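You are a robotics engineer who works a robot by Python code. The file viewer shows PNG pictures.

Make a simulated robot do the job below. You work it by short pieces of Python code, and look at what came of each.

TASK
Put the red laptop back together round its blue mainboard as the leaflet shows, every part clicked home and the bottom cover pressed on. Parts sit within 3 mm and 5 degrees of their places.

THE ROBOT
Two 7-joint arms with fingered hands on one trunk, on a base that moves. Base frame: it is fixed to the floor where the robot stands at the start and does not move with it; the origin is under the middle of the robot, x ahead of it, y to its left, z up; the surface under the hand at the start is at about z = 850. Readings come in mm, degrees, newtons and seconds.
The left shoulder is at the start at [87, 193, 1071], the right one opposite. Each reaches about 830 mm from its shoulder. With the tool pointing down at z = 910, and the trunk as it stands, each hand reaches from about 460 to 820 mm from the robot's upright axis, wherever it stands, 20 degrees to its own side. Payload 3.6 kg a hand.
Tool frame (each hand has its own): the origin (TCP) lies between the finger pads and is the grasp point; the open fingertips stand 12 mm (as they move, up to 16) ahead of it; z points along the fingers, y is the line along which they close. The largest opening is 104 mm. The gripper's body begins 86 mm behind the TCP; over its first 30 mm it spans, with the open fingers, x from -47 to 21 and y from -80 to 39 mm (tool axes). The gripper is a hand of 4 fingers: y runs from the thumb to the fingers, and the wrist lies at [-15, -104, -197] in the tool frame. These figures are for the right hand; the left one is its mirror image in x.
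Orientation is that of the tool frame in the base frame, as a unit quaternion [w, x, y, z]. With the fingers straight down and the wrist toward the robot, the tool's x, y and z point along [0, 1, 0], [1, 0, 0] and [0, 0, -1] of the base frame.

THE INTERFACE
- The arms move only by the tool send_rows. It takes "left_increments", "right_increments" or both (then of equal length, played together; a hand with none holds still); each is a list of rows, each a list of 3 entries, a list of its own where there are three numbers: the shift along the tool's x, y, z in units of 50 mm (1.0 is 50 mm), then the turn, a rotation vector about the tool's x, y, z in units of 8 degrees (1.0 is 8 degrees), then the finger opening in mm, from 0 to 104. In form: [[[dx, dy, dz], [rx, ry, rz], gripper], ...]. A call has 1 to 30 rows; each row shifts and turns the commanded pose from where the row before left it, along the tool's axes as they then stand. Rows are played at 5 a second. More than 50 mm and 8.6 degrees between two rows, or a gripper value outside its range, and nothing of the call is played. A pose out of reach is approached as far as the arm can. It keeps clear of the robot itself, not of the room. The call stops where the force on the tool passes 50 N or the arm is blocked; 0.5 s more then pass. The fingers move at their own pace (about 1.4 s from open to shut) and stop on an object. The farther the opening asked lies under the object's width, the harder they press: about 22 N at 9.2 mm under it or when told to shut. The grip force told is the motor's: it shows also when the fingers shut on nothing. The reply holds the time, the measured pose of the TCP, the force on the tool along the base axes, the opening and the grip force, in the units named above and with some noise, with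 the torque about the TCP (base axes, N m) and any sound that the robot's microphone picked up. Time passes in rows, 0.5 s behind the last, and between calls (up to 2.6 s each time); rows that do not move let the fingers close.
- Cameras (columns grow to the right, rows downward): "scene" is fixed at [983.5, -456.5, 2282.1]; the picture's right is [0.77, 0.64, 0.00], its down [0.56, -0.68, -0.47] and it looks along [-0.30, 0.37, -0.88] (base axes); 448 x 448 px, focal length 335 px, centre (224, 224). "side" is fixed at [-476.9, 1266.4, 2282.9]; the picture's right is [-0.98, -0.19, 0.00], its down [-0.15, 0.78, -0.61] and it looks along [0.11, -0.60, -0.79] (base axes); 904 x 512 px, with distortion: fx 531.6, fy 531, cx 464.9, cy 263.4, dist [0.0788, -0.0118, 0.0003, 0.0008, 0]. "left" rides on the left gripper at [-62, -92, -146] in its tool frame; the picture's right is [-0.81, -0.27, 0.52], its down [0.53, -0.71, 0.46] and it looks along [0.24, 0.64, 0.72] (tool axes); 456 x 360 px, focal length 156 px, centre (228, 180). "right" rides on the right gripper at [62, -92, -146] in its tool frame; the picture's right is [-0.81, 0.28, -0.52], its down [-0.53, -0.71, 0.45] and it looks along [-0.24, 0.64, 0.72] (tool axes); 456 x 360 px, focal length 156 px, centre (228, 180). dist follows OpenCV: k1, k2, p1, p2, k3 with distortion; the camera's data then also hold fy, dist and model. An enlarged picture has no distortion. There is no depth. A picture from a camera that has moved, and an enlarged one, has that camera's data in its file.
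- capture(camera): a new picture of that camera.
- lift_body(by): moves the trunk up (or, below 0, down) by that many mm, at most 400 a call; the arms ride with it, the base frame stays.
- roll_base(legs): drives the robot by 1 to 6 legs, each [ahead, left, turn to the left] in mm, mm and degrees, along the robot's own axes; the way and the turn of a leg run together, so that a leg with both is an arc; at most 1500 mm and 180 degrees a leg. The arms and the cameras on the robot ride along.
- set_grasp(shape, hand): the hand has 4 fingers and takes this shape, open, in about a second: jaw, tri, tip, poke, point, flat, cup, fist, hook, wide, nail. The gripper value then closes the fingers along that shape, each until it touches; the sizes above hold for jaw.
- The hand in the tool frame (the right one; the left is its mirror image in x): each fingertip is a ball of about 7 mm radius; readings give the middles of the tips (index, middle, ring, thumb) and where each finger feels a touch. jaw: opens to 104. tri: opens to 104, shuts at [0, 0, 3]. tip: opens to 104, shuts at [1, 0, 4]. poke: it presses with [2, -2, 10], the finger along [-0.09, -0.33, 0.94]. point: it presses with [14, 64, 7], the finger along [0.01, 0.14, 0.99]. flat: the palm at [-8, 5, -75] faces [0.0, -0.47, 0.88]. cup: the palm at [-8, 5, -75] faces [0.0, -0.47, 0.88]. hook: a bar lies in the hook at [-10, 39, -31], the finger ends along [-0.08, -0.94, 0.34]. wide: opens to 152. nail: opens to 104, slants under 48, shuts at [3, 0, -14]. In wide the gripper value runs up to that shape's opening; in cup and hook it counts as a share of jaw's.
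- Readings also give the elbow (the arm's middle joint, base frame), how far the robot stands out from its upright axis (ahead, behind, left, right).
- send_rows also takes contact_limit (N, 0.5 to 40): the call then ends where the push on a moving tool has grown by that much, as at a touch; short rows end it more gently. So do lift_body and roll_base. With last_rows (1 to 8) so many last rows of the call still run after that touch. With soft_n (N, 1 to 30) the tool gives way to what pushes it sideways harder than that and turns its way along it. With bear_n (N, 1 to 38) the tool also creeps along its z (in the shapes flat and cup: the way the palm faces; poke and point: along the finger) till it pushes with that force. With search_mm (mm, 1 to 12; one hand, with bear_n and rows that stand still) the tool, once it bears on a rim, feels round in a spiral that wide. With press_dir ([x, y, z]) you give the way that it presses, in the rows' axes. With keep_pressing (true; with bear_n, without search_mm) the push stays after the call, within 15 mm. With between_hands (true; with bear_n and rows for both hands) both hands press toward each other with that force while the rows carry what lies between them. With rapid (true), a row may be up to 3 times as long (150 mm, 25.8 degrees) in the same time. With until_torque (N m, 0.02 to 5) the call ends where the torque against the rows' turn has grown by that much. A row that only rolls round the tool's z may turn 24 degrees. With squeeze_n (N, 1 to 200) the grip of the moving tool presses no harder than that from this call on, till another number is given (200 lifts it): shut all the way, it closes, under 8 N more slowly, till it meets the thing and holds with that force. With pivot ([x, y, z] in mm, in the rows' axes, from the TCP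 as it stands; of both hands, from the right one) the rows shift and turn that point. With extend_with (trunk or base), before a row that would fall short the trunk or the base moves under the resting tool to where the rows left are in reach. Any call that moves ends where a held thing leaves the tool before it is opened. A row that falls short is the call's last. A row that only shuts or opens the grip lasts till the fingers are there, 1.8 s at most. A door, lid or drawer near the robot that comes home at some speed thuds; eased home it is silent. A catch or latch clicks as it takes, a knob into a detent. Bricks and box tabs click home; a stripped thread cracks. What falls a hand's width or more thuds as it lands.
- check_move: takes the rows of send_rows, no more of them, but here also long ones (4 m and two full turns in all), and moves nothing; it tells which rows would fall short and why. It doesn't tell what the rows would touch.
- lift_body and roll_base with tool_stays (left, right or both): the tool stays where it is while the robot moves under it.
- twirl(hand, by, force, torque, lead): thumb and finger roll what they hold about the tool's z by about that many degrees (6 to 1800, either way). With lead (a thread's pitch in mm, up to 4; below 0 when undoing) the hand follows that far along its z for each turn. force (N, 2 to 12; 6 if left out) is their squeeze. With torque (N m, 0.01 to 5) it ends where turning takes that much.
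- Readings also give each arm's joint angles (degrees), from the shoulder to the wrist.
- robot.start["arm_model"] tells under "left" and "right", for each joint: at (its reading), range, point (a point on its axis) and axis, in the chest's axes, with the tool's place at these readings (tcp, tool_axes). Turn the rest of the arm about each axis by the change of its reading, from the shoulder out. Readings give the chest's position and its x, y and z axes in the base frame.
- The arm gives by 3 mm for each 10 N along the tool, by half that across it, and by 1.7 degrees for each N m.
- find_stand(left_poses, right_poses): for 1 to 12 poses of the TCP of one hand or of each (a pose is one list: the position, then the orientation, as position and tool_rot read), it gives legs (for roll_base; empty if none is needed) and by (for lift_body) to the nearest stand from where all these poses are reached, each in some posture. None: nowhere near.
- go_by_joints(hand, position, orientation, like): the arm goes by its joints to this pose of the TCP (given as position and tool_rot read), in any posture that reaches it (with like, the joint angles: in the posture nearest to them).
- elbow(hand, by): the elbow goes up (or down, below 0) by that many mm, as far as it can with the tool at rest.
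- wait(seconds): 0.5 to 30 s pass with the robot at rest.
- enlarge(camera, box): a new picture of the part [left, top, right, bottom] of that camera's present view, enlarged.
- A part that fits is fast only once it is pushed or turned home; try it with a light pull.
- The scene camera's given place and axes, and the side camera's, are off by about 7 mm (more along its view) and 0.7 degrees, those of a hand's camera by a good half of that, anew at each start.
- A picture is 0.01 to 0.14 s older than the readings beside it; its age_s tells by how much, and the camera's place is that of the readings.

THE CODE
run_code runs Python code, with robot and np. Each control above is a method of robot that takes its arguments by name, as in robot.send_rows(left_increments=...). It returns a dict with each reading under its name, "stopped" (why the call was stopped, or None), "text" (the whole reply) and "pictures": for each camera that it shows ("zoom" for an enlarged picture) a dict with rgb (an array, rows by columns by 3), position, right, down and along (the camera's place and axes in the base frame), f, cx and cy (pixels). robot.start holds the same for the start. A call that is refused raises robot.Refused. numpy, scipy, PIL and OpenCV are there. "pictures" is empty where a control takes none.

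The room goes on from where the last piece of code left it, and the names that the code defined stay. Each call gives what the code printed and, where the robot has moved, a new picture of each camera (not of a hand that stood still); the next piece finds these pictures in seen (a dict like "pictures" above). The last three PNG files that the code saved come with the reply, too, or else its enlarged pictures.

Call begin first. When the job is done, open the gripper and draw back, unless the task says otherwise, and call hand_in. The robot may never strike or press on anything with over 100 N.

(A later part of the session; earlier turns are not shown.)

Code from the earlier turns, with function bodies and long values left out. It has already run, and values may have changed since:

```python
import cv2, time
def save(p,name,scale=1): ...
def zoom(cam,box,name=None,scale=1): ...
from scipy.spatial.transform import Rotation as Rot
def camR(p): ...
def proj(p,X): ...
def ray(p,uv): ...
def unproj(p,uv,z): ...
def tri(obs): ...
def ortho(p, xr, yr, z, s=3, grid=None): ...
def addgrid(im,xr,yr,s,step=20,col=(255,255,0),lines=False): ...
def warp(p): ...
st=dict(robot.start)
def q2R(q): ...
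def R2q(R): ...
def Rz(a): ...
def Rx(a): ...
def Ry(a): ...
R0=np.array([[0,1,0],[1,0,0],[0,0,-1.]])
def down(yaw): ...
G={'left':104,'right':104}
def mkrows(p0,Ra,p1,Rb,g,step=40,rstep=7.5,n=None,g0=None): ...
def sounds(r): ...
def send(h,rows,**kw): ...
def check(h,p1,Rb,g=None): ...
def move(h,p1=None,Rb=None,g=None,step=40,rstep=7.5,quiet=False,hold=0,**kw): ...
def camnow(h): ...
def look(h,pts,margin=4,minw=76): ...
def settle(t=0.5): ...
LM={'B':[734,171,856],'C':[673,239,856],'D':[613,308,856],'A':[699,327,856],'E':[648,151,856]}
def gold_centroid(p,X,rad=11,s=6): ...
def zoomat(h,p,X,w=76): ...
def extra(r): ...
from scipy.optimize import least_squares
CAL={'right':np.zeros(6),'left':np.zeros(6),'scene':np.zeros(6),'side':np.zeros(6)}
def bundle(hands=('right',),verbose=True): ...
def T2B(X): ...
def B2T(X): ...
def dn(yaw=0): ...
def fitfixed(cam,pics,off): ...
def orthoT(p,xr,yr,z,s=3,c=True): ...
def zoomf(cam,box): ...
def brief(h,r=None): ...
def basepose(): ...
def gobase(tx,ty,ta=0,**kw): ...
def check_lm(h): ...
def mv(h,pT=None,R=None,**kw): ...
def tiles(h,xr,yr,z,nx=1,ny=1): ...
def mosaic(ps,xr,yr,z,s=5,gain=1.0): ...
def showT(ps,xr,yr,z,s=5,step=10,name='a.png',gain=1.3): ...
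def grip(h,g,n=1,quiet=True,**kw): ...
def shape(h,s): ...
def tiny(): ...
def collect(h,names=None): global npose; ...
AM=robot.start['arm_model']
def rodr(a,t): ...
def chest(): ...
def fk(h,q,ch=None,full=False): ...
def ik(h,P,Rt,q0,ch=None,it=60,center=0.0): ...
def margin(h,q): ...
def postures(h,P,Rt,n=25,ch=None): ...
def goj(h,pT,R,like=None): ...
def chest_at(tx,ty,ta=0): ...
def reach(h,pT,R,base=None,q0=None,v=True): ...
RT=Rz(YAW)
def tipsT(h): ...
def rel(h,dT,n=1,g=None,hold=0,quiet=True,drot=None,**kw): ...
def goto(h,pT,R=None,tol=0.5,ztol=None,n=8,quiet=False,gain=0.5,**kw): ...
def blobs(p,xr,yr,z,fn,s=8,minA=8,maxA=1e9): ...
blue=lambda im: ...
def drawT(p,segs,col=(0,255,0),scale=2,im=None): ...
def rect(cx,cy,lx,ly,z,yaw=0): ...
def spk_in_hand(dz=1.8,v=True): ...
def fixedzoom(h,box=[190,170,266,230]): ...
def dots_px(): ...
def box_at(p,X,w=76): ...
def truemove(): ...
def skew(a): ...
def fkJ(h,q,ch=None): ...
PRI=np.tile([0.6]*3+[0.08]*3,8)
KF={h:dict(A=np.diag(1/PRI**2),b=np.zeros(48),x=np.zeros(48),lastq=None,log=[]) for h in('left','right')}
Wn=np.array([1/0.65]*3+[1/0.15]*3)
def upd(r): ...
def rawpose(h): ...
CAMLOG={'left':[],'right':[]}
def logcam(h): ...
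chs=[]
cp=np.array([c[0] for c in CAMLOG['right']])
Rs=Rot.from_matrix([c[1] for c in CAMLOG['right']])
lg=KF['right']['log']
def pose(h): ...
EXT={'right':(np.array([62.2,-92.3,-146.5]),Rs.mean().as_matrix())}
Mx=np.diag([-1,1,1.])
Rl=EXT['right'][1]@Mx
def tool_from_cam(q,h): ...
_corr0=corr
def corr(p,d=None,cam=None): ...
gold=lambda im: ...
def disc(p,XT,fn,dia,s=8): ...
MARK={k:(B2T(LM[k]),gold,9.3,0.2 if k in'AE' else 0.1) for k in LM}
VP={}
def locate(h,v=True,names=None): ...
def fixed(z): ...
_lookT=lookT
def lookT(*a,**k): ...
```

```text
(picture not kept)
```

```python
def vgoto(h,pT,R=None,tol=0.35,ztol=0.8,n=6,v=False,**kw):
    pT=np.array(pT,float)
    for i in range(n+1):
        P,Rt=locate(h,v=v); e=pT-P
        rv=np.zeros(3) if R is None else Rot.from_matrix(R@Rt.T).as_rotvec(degrees=True)
        if (np.linalg.norm(e[:2])<tol and abs(e[2])<ztol and np.linalg.norm(rv)<0.5) or i==n: break
        big=np.linalg.norm(e)>2.5; gn=1.0 if big else 0.75
        r=rel(h,e*gn,n=max(1,int(np.ceil(np.linalg.norm(e)/8))),drot=(rv@RT)*(gn if np.linalg.norm(rv)>0.3 else 0),hold=1,**kw)
        if r['stopped']: break
    print(' vgoto it',i,'marks',VP[h]['n'],'TCP',np.round(P,2),'err',np.round(e,2),'rot',np.round(rv@RT,2),'F',st[h+'_ft_force'])
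    return P
def touchdown(h,dist,limit=2.0,step=1.0,quiet=False,d=(0,0,-1)):
    n=min(30,int(np.ceil(dist/step)))
    r=rel(h,np.array(d,float)*dist,n=n,contact_limit=limit,hold=0)
    if not r['stopped'] and not quiet: brief(h,r)
    return r
vgoto('right',[-143.95,44.2,876.5],dn(90))
r=touchdown('right',7,2.0)
settle(); brief('right'); P,Rt=locate('right')
z=lookT('right',-144,43,864,14,36)
bl=blobs(z,(-165,-120),(0,90),P[2]-1.8,blue); print(bl,bl.mean(0))
im=drawT(z,[rect(-143.6,43,20.6,60.4,859)])
save(im,'a.png')
```

```text
vgoto it 6 marks 1 TCP [-144.1    43.77  876.44] err [0.15 0.43 0.06] rot [-0.31 -0.24  0.12] F [0.2, 0.0, -0.5]
R T [-142.5   44.3  872.7] ypr [89.8 -0.4  0.3] F [0.1, -1.2, 2.0] M [0.02, -0.02, 0.01] open 49.8 gf 7.8 stop stopped in row 6 (right hand): the force on the tool changed by as much as was asked; the commanded pose now lies on the row's line, as far along as the tool got ['right turn: [20.0, -190.0]', "stopped in row 6 (right hand): the force on the tool changed by as much as was asked; the commanded pose now lies on the row's line, as far along as the tool got"]
R T [-142.5   44.3  872.7] ypr [89.8 -0.4  0.3] F [-0.3, -0.7, 0.8] M [-0.02, -0.04, 0.0] open 49.8 gf 8.1 stop None 
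 loc ['C'] d [ 0.36 -0.19  0.32  0.03 -0.03  0.01] rms 0.06 TCP [-143.47   44.2   874.48] ypr [89.77 -0.29  0.19] est [-142.5   44.3  872.7]
[[-143.24   65.15   24.2 ]
 [-143.47   21.71   22.27]] [-143.35   43.43   23.23]
at 237 s; pictures: scene, right, side, a.png
```

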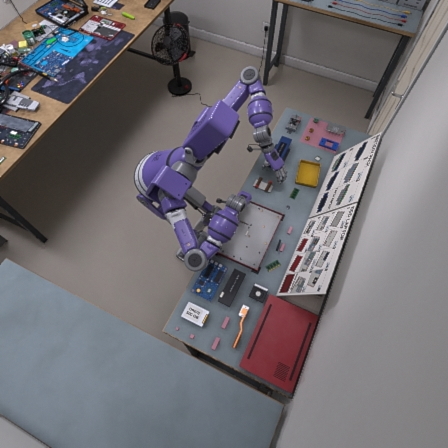

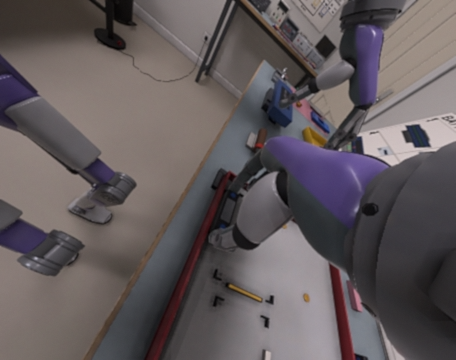

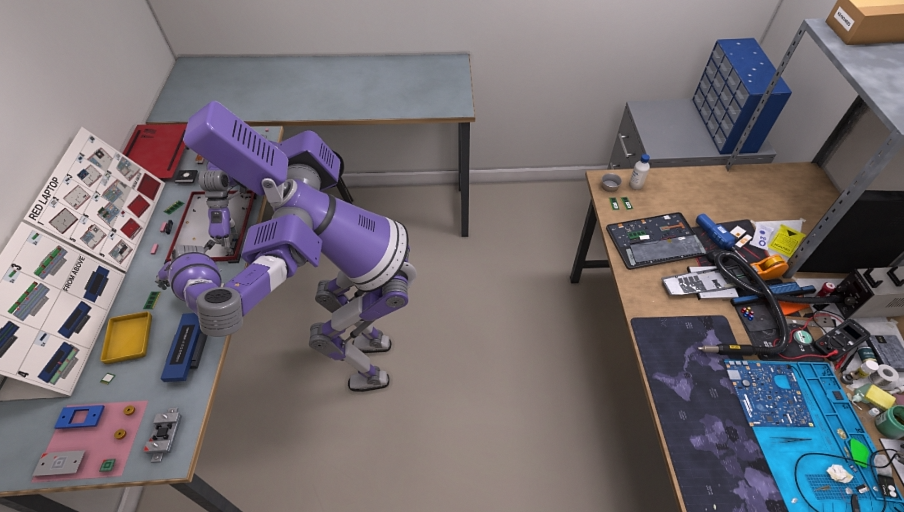

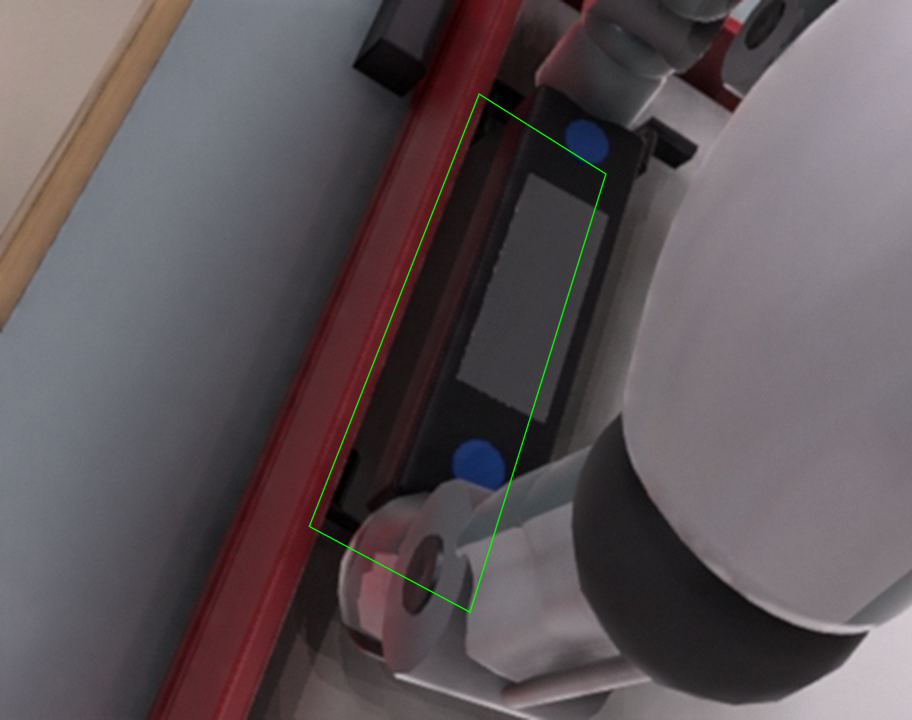

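```python
grip('right',60,2,quiet=False)
grip('right',66,1)
rel('right',(0,0,12),n=2); rel('right',(25,0,20),n=2,hold=1)
P,Rt=locate('right')
z=lookT('right',-144,43,864,14,36)
print(blobs(z,(-165,-120),(0,90),868,blue))
a=showT(z,(-165,-120),(0,90),868,10,5,name=None,gain=1.8)
zs=zoomf('scene',[215,185,290,260])
b=showT(zs,(-165,-120),(0,90),868,10,5,name=None,gain=1.5); print(blobs(zs,(-165,-120),(0,90),868,blue))
save(np.vstack([a,b]),'a.png')
```

```text
R T [-142.5   44.   872.3] ypr [89.7 -0.3  0.4] F [0.1, 0.8, 0.4] M [0.02, 0.01, -0.01] open 61.4 gf 0.0 stop None ['right turn: [20.0, -190.0]']
 loc ['C', 'A'] d [ 0.49  0.16  0.96 -0.01 -0.04  0.06] rms 0.28 TCP [-118.5    43.75  904.62] ypr [89.82 -0.39  0.25] est [-119.4   43.7  904.1]
[[-143.13   21.92   28.61]
 [-143.66   66.34   29.11]]
[[-145.29   26.9   319.39]
 [-152.74    6.26  337.67]]
at 241 s; pictures: scene, right, side, a.png
```

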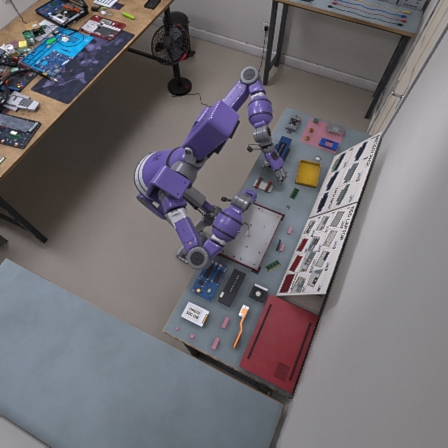

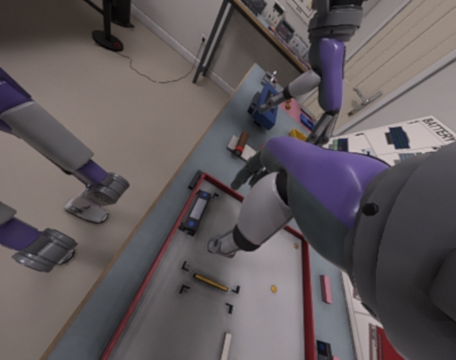

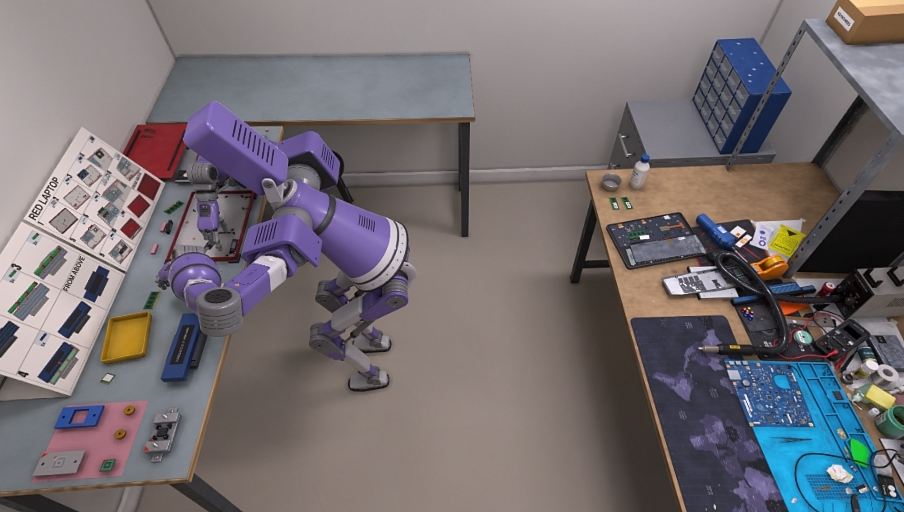

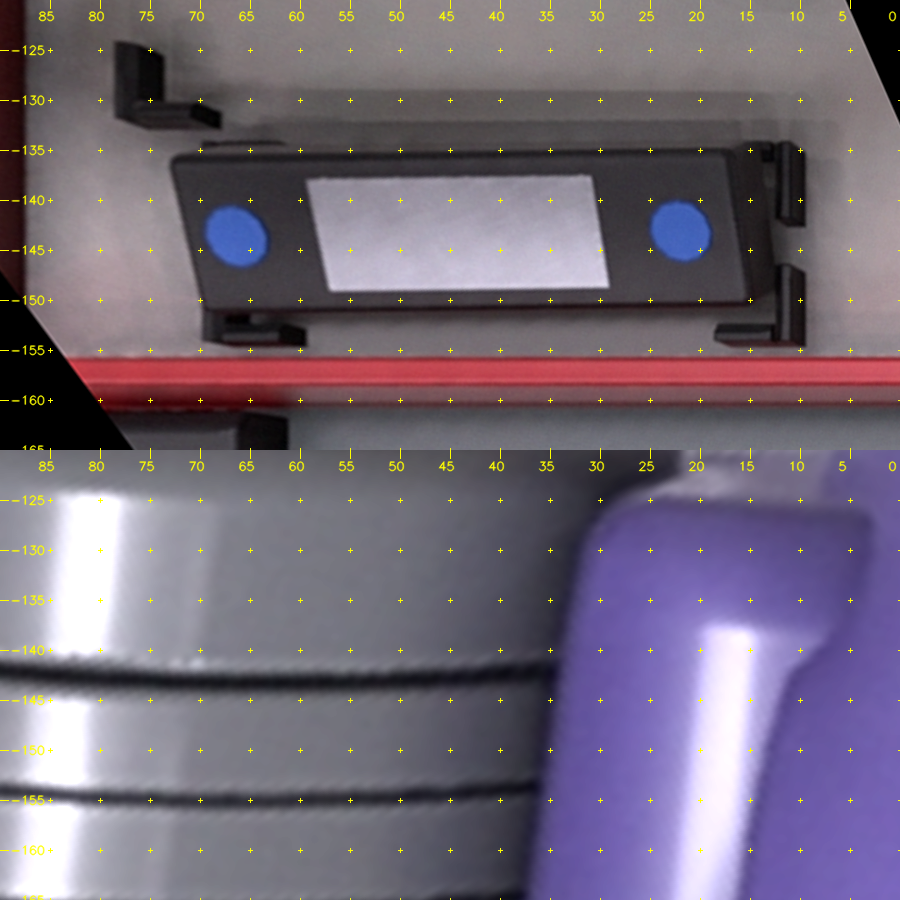

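```python
rel('right',(0,0,10))
shape('right','poke'); settle(1.0); print(st['right_fingertips'],G)
r=rel('right',(0,0,-1),g=0,hold=2); print(st['right_fingertips'],st['right_opening'])
r=rel('right',(0,0,-1),g=0,hold=2); print(st['right_fingertips'],st['right_opening'])
z=fixedzoom('right',[170,150,270,230]); save(z,'a.png')
```

```text
[[3.4, -1.3, 3.1], [-9.5, -4.2, -47.1], [-24.5, -6.3, -54.9], [6.7, -2.5, -40.7]] {'left': 104.0, 'right': 104}
[[2.0, -0.1, 4.0], [-9.5, -4.2, -47.1], [-24.5, -6.3, -54.9], [6.7, -2.5, -40.7]] 0.1
[[2.0, -0.1, 4.0], [-9.5, -4.2, -47.1], [-24.5, -6.3, -54.9], [6.7, -2.5, -40.7]] 0.1
at 246 s; pictures: scene, right, side, a.png
```

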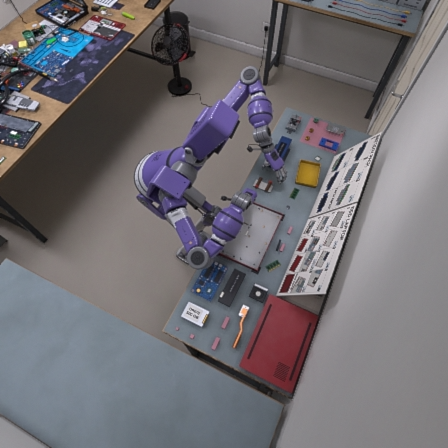

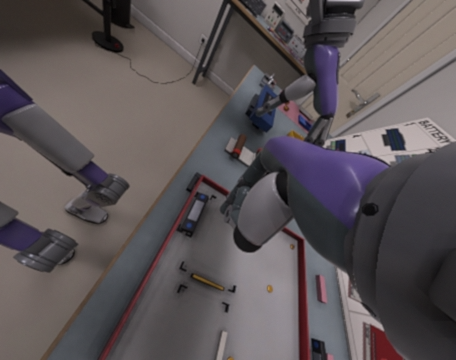

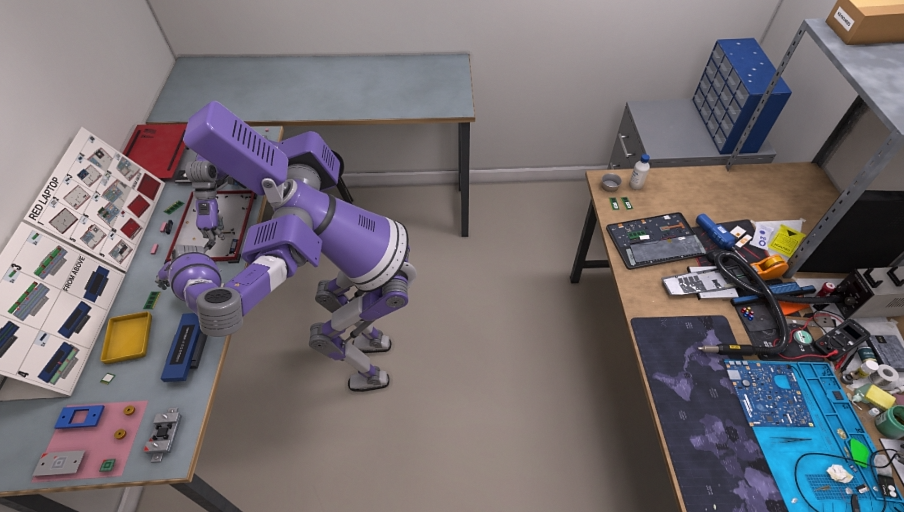

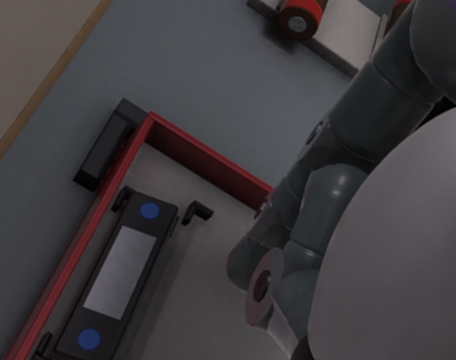

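```python
def brief(h,r=None):
    p,R=pose(h)
    e=Rot.from_matrix(RT.T@R@R0.T).as_euler('ZYX',degrees=True)
    ex=[l.replace("joints allow a turn about the tool's z of","turn")[:230] for l in extra(r) if not l.startswith('stopped')] if r else ''
    print(h[0].upper(),'T',np.round(B2T(p),1),'ypr',np.round(e,1),'F',np.round(np.array(st[h+'_ft_force'])@RT,1),'op',st[h+'_opening'],'gf',st[h+'_finger_force'],('STOP '+st['stopped'][:100]) if st['stopped'] else '',ex)
mv('right',[-116,43.5,878],dn(90),step=12,quiet=True)
touchdown('right',14,2.0); locate('right'); print(st.get('right_touch'))
rel('right',(0,0,1.5),hold=1); P,_=locate('right')
r=touchdown('right',P[0]+126.5,2.0,d=(-1,0,0)); locate('right')
rel('right',(5,0,0)); rel('right',(5,0,30),n=2,hold=1)
P,Rt=locate('right')
z=lookT('right',-144,43,864,14,36)
print(blobs(z,(-165,-120),(0,90),868,blue))
showT(z,(-165,-120),(0,90),868,10,5,gain=1.8);
```

```text
R T [-115.8   44.2  869.2] ypr [90.4  0.2  0.1] F [-0.5  0.2  3.5] op 0.1 gf 0.0 STOP stopped in row 12 (right hand): the force on the tool changed by as much as was asked; the commanded ['right turn: [40.0, -190.0]']
 loc ['C'] d [ 0.38  0.93  1.01 -0.03 -0.06  0.05] rms 0.14 TCP [-116.53   43.47  871.86] ypr [90.27  0.15  0.01] est [-115.8   44.2  869.2]
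[[5.2, 3.1, 11.2], None, None, None]
 loc ['C'] d [-0.13  0.18 -0.04 -0.01  0.    0.  ] rms 0.03 TCP [-115.15   42.86  872.39] ypr [90.23  0.2   0.14] est [-115.2   42.9  870.7]
R T [-126.    42.7  870.7] ypr [90.2  0.2  0.1] F [-0.2 -0.4 -0.5] op 0.1 gf 0.1  ['right turn: [30.0, -190.0]']
 loc ['C'] d [ 0.58 -0.51  0.32  0.05 -0.03  0.  ] rms 0.09 TCP [-126.07   42.95  871.34] ypr [90.33  0.2   0.05] est [-126.    42.7  870.7]
 loc ['C', 'A'] d [ 0.97  0.98  0.25  0.01 -0.04  0.02] rms 0.5 TCP [-116.84   43.43  902.31] ypr [90.38  0.12  0.04] est [-117.    44.1  900.4]
[[-144.44   65.39   28.91]
 [-144.39   21.18   28.47]]
at 254 s; pictures: scene, right, side, a.png
```

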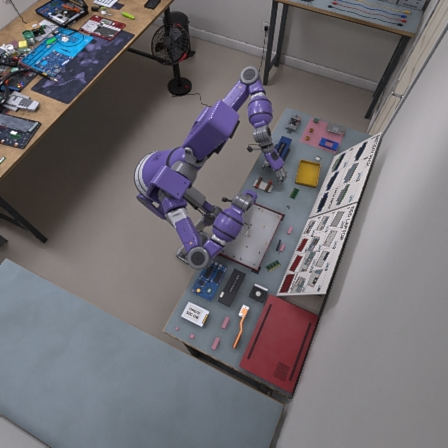

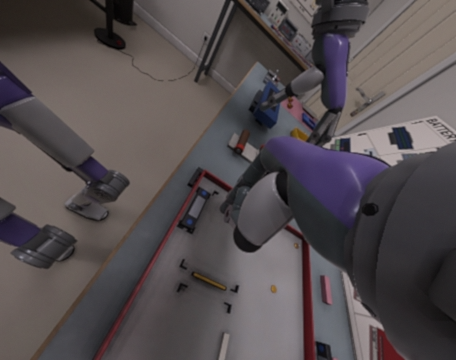

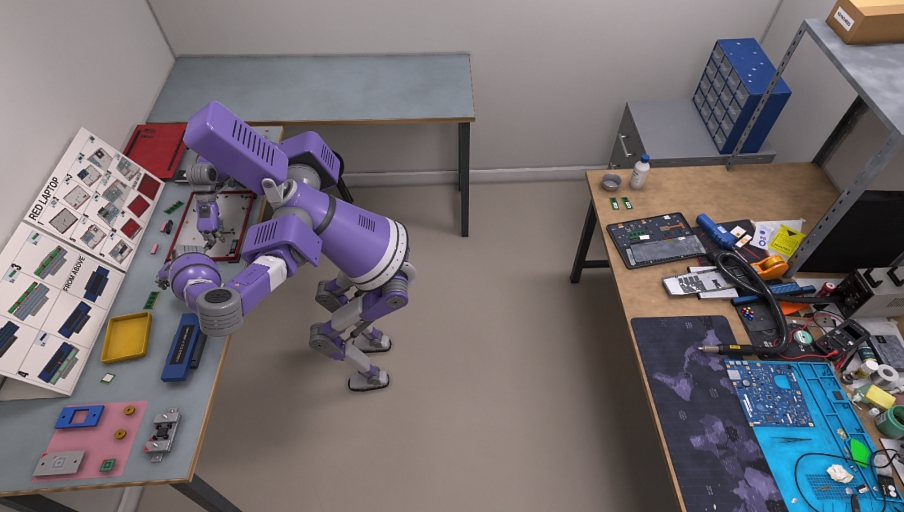

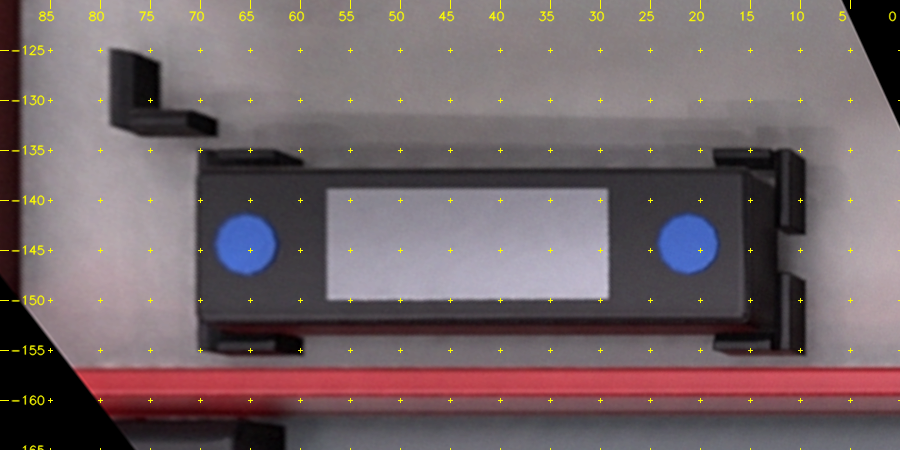

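```python
POKE=np.array([2.8,0.5,3.6])
def pokeover(h,x,y,ztop,yaw,clear=6,**kw):
    R=dn(yaw); off=POKE*(np.array([1,1,1]) if h=='right' else np.array([-1,1,1]))
    pT=np.array([x,y,ztop+7+clear])-(R@off)@RT
    return goto(h,pT,R,tol=0.9,ztol=2,n=2,quiet=True,step=25,**kw)
def press(h,limit,dist=14,back=8):
    r=rel(h,(0,0,-dist),n=min(30,int(dist/0.7)),contact_limit=limit,quiet=True)
    if not r['stopped']: brief(h,r)
    r2=rel(h,(0,0,back),n=2); s=[l for l in extra(r2) if 'turn about' not in l]
    if s: print(s)
    return r
pokeover('right',-144.4,43,868,90)
r=press('right',12); print(r['text'].split('right_position')[1])
```

```text
R T [-140.1   43.   879.5] ypr [89.8 -0.3  0.1] F [-0.4 -0.6  4.6] op 0.1 gf 0.0 STOP stopped in row 17 (right hand): the force on the tool changed by as much as was asked; the commanded ['right turn: [20.0, -190.0]', 'heard: snap']
: [520.6, 243.9, 879.3]
right_tool_rot: [-0.001, -0.112, 0.994, 0.003]
right_ft_force: [-0.2, -0.7, 4.6]
right_moment: [-0.02, 0.03, -0.01]
right_opening: 0.1
right_finger_force: 0.0
right_shape: poke
right_fingertips: [[2.3, 2.1, 4.6], [-9.5, -4.2, -47.1], [-24.5, -6.3, -54.9], [6.7, -2.5, -40.7]]
right_touch: [[5.5, 6.3, 11.0], -, -, -]
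right_joint angles: [97.8, 43.1, -59.2, 134.3, 87.3, -74.5, -4.8]
right_elbow: [565.4, -125.8, 972.0]
right joints allow a turn about the tool's z of: [20.0, -190.0]
trunk travel left (down, up): [-299.0, 237.0]
robot x, y, heading: [175.2, 183.3, 12.9]
stands out: [498.0, 285.0, 544.0, 461.0]
chest position: [243.0, 198.0, 1079.9]
chest axes: [[0.8053, 0.1847, -0.5634], [-0.2235, 0.9747, 0.0], [0.5492, 0.1259, 0.8262]]
heard: snap
stopped in row 17 (right hand): the force on the tool changed by as much as was asked; the commanded pose now lies on the row's line, as far along as the tool got
at 260 s; pictures: scene, right, side
```

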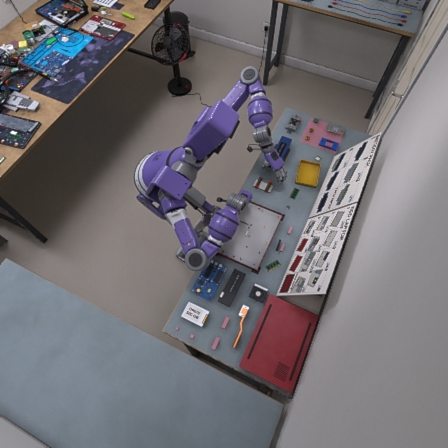

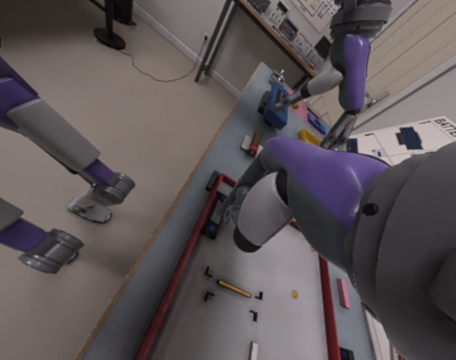

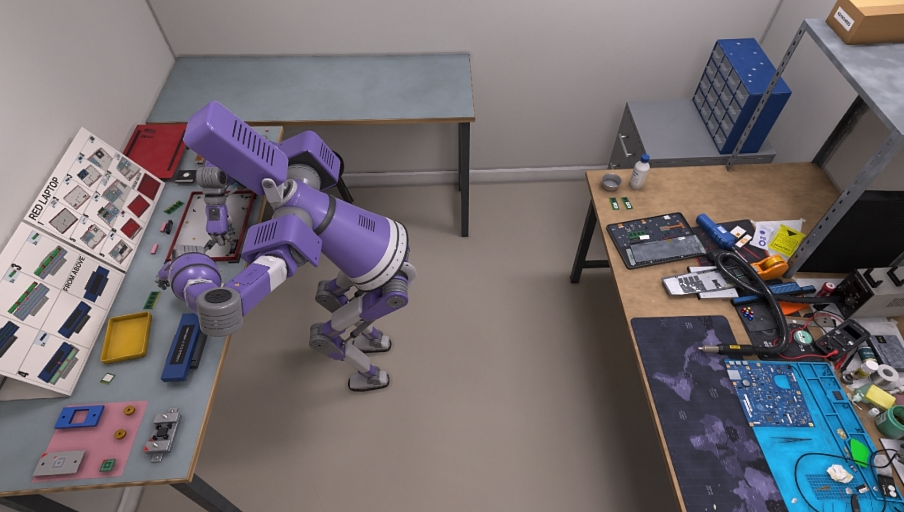

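```python
rel('right',(10,0,30),n=2)
P,_=locate('right'); z=lookT('right',-144,43,864,14,36); bl=blobs(z,(-165,-120),(0,90),868.3,blue); print(bl)
MARK['S1']=(np.array([-144.3,65.0,868.3]),blue,6.0,0.15); MARK['S2']=(np.array([-144.3,21.0,868.3]),blue,6.0,0.15)
mv('left',[-120,380,1020],dn(-10),quiet=True)
mv('right',[60,-150,940],dn(20),hold=1,quiet=True)
locate('right'); s1=lookT('right',100,-60,860,20,40)
mv('right',[110,-10,930],dn(90),hold=1,quiet=True)
locate('right'); s2=lookT('right',100,-60,860,20,40)
a=showT(s1,(75,130),(-100,-20),865,10,5,name=None,gain=1.6); b=showT(s2,(75,130),(-100,-20),865,10,5,name=None,gain=1.6)
save(np.hstack([a,b]),'a.png'); print(B2T(corr(s1)['position']),B2T(corr(s2)['position']))
pokeover('right',95,-5,850,90,clear=8); touchdown('right',14,2.0); locate('right'); print(st['right_touch'],st['right_fingertips'][0]); rel('right',(0,0,50),n=3)
```

```text
loc ['C', 'A'] d [ 0.55  0.91  0.66 -0.02 -0.03  0.07] rms 0.3 TCP [-130.39   41.27  916.64] ypr [89.84 -0.23 -0.01] est [-130.1   40.9  916.2]
[[-143.54   64.83   26.69]
 [-143.54   20.83   26.12]]
 loc ['B', 'C', 'A', 'E'] d [ 0.26  0.09  0.5  -0.03 -0.01 -0.02] rms 0.14 TCP [  59.29 -149.09  943.65] ypr [20.38 -0.26 -0.04] est [  59.5 -148.3  943. ]
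 loc ['B', 'C', 'D', 'A', 'E', 'S1', 'S2'] d [ 0.41 -0.51  0.72 -0.01  0.1  -0.03] rms 0.51 TCP [108.79  -9.77 927.88] ypr [90.27  0.06  0.32] est [108.8  -9.5 927.6]
[ -49.09 -123.47 1086.02] [  48.35 -101.95 1071.14]
R T [ 98.5  -6.2 861.3] ypr [89.9 -0.  -0. ] F [-0.3 -0.4  0.4] op 0.1 gf 0.0 STOP stopped in row 10 (right hand): the force on the tool changed by as much as was asked; the commanded ['right turn: [220.0, -50.0]']
 loc ['B', 'C', 'D', 'A', 'E', 'S1', 'S2'] d [ 0.04  0.07 -0.2  -0.08  0.04  0.14] rms 0.41 TCP [ 97.41  -6.48 862.12] ypr [89.98  0.02 -0.14] est [ 98.5  -6.2 861.3]
[[5.6, 3.7, 11.1], None, None, None] [2.7, 0.2, 3.0]
at 273 s; pictures: scene, right, left, side, a.png
```

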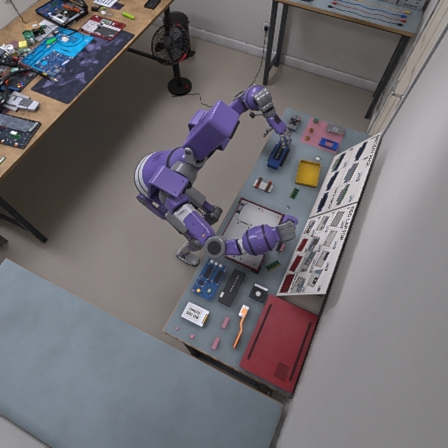

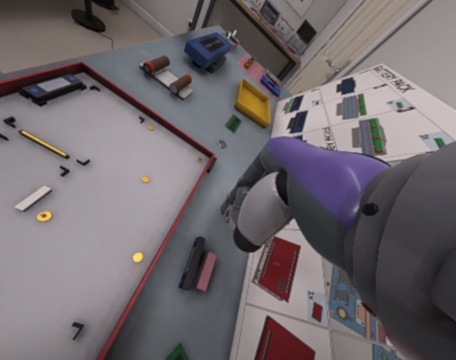

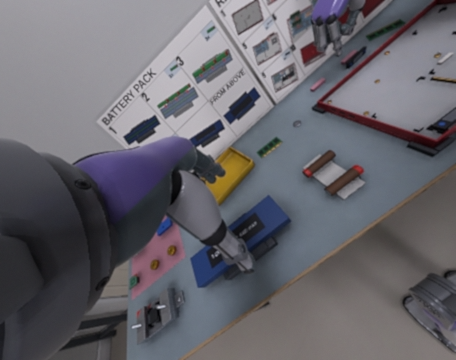

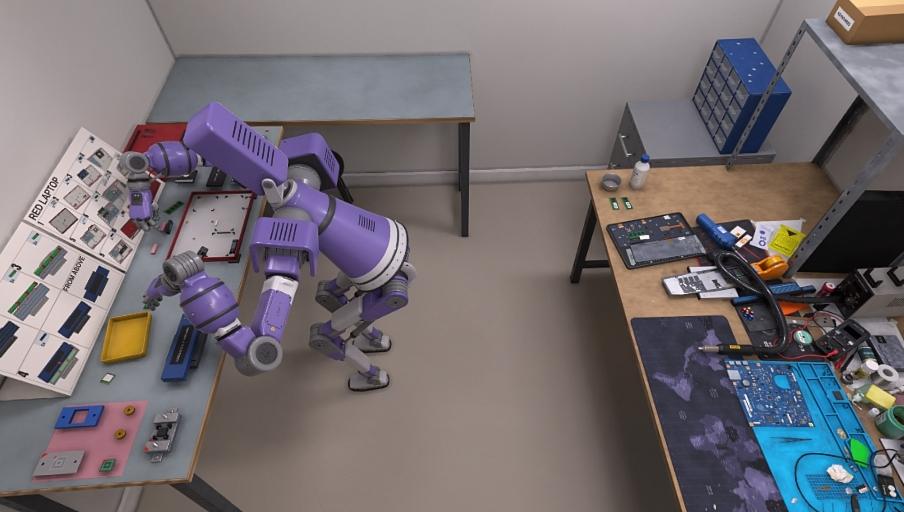

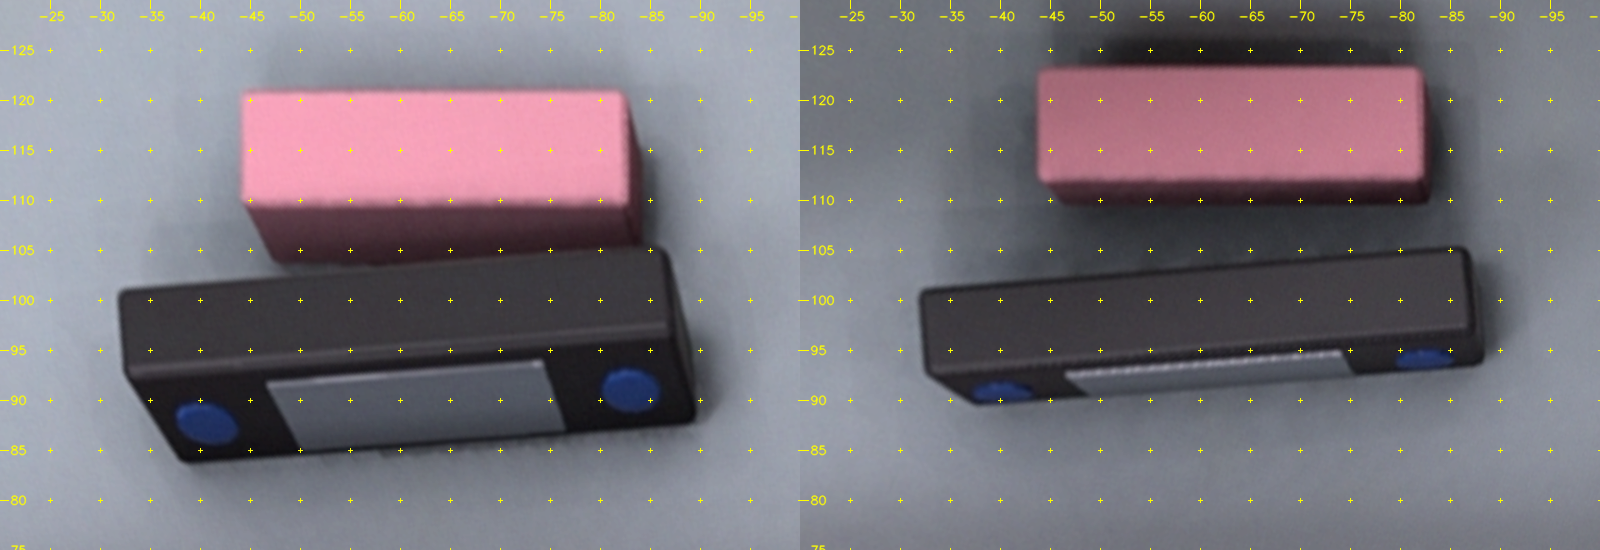

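```python
del MARK['S1'],MARK['S2']
def ori(yaw,lean=0,yaw2=0,roll=0): return RT@Rz(yaw2)@Ry(lean)@Rx(roll)@Rz(yaw)@R0
TIP=np.array([0,-0.8,3.4])
def tcp_for(pT,R,off=TIP): return np.array(pT,float)-(R@off)@RT
shape('right','tip'); grip('right',72)
Rp=ori(90,-48,4.4); pg=tcp_for([99,-59.7,859.8],Rp); print(pg)
reach('right',pg,Rp); reach('right',[-80,-130,872],ori(90,20))
print(check('right',T2B(pg+[0,0,45]),Rp)['text'])
mv('right',[90,-59,930],dn(90),quiet=True)
goto('right',pg+[0,0,35],Rp,n=1,tol=1)
locate('right')
save(zoom('side',[110,150,260,235]),'a.png')
```

```text
[ 96.42 -59.1  862.08]
r [ 96.42 -59.1  862.08] [ 84.  54. -51. 113.  71. -45. -63.] err 0.0 marg 31 elbow [-238. -369.  950.]
r [-80, -130, 872] [102.  61. -64. 103. 121. -87. -42.] err 0.0 marg 28 elbow [-239. -392. 1015.]
every row is in reach
right fingertips at the last pose, as now bent (base frame): [[763.0, 240.0, 904.0], [747.0, 186.0, 945.0], [752.0, 184.0, 962.0], [788.0, 157.0, 904.0]]
it 0 R T [ 96.2 -59.  896.1] ypr [ 94.5   0.2 -47.7] F [-0.1  0.2 -0.9] op 75.3 gf 0.0  ['right turn: [130.0, -220.0]']
 loc ['B', 'E'] d [-1.54  0.02  0.44 -0.06 -0.03  0.02] rms 0.45 TCP [ 95.37 -58.49 896.72] ypr [ 94.39   0.09 -47.71] est [ 96.2 -59.  896.1]
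at 279 s; pictures: scene, right, side, a.png
```

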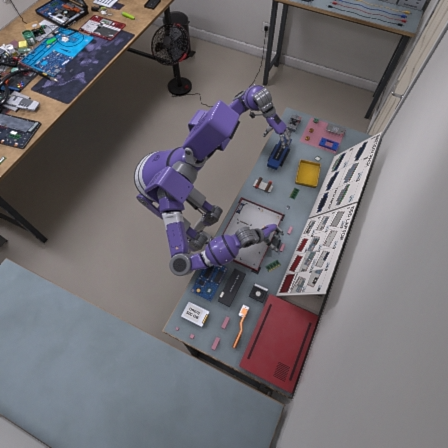

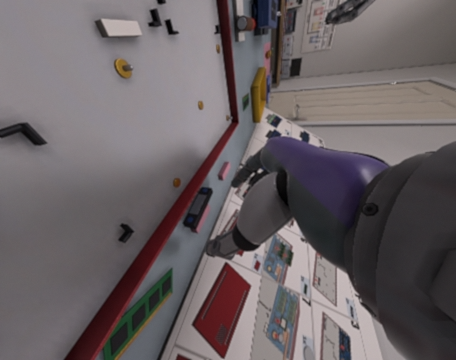

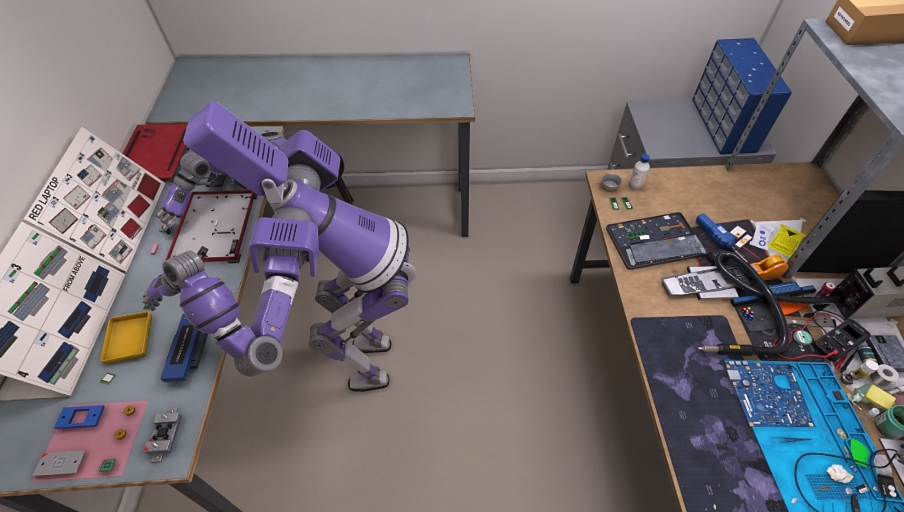

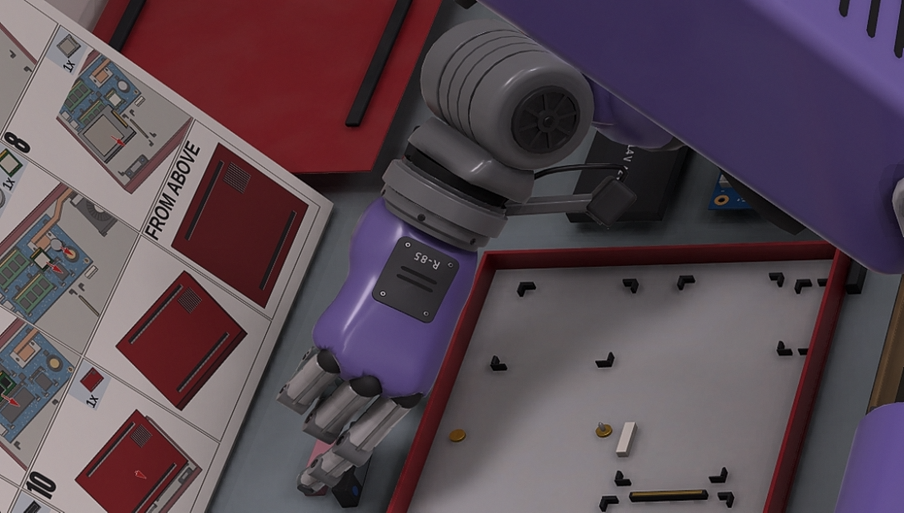

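```python
print('elbow',B2T(st['right_elbow']))
if st['right_elbow'][2]<1020:
    r=upd(robot.elbow(hand='right',by=float(1030-st['right_elbow'][2]))); print('elbow',B2T(st['right_elbow'])); brief('right',r)
P,_=locate('right')
r=rel('right',pg+[0,0,2]-P,n=8,contact_limit=3,quiet=False)
if not r['stopped']:
    vgoto('right',pg,Rp,tol=0.7,n=3,contact_limit=3)
    print(tipsT('right')[[0,3]],st.get('right_touch'),B2T(st['right_elbow']))
z=lookT('right',99,-60,860,15,45); save(z,'a.png',1.5)
```

```text
elbow [-226.76 -368.37  960.9 ]
elbow [-227.34 -385.48 1030.2 ]
R T [ 96.  -58.8 896.2] ypr [ 94.4   0.1 -47.7] F [ 0.5 -0.2  0.8] op 75.3 gf 0.0  []
 loc ['B', 'E'] d [-1.49  0.04  0.5  -0.06 -0.03  0.02] rms 0.44 TCP [ 95.32 -58.59 896.98] ypr [ 94.31   0.06 -47.77] est [ 96.  -58.8 896.2]
R T [ 97.1 -59.1 862.1] ypr [ 94.5   0.1 -47.7] F [ 0.  -0.3 -0.6] op 75.3 gf 0.1  ['right turn: [150.0, -220.0]']
 vgoto it 2 marks 0 TCP [ 96.33 -58.76 861.36] err [ 0.09 -0.34  0.71] rot [ 0.18 -0.2  -0.05] F [-0.4, -0.1, -1.3]
[[  93.69  -15.55  858.6 ]
 [ 100.59 -102.68  859.11]] [[5.6, 3.7, 11.1], None, None, None] [-227.93 -382.27 1014.2 ]
at 283 s; pictures: scene, right, side, a.png
```

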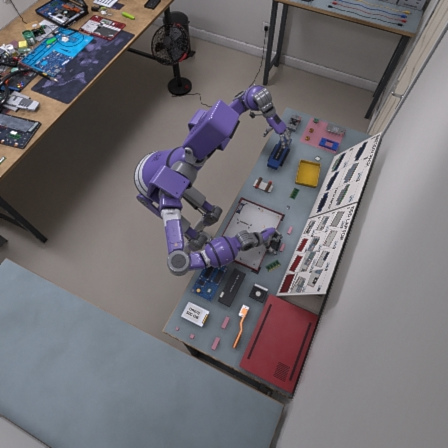

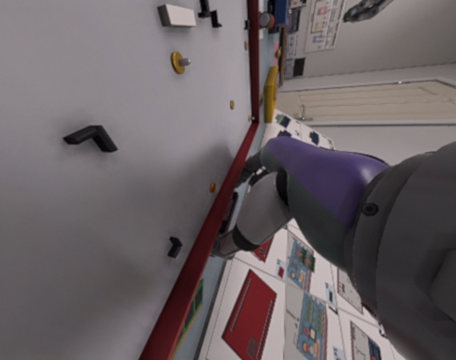

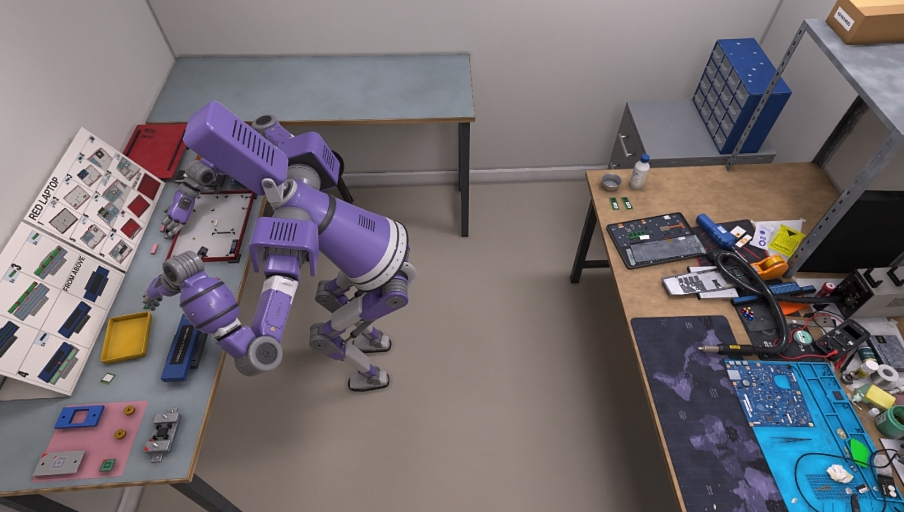

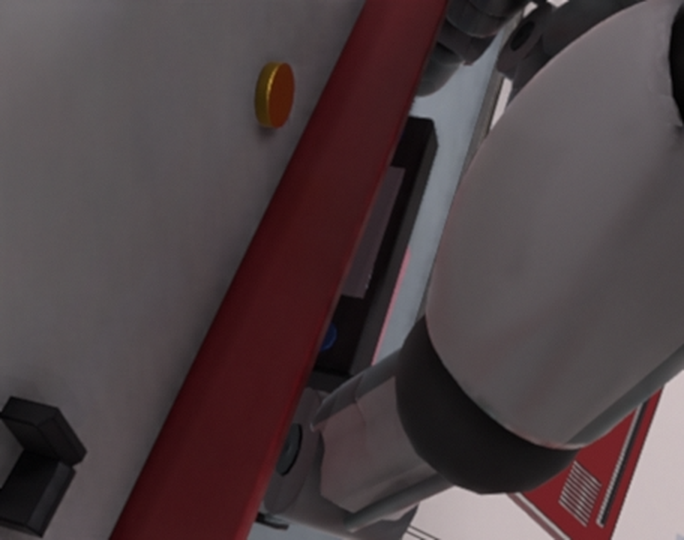

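```python
_upd=upd
def upd(r):
    if 'time' in r:
        for k in list(st):
            if k.endswith('_touch') or k.endswith('mean force'): del st[k]
    return _upd(r)
print(st['right_fingertips'])
rel('right',(0.8,0,0))
r=grip('right',40,2,quiet=False,squeeze_n=8); print(st['right_fingertips'],st.get('right_touch'))
rel('right',(0,0,40),n=5,quiet=False)
z1=fixedzoom('right',[185,170,275,240])
mv('right',[-60,-130,915],ori(90,20),step=25,rstep=6,hold=1)
z2=fixedzoom('right',[185,170,275,240])
z3=zoom('side',[150,160,300,245])
save(np.hstack([z1['rgb'],z2['rgb']]),'a.png',1.5); save(z3,'b.png')
```

```text
[[0.3, 43.2, 3.0], [-9.5, -4.2, -47.1], [-24.5, -6.3, -54.9], [0.0, -44.2, 2.8]]
R T [ 96.2 -59.8 860.1] ypr [ 94.5   0.1 -47.6] F [-0.  -0.1 -0.2] op 49.6 gf 8.1  ['right turn: [150.0, -220.0]']
[[0.0, 30.4, 4.2], [-8.8, -3.8, -53.6], [-24.9, -7.4, -61.4], [0.9, -34.8, 3.5]] [[0.4, 25.7, 3.6], None, None, [-0.3, -29.7, 3.4]]
R T [ 96.4 -58.7 901.7] ypr [ 94.5   0.1 -47.6] F [-0.1 -1.4 -0.7] op 49.6 gf 8.1  ['right turn: [210.0, -220.0]']
R T [ -61.5 -129.7  914.9] ypr [89.9  0.1 19.6] F [-0.  -0.2 -0.2] op 49.6 gf 7.5  ['right turn: [230.0, -120.0]']
at 289 s; pictures: scene, right, side, a.png, b.png
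```

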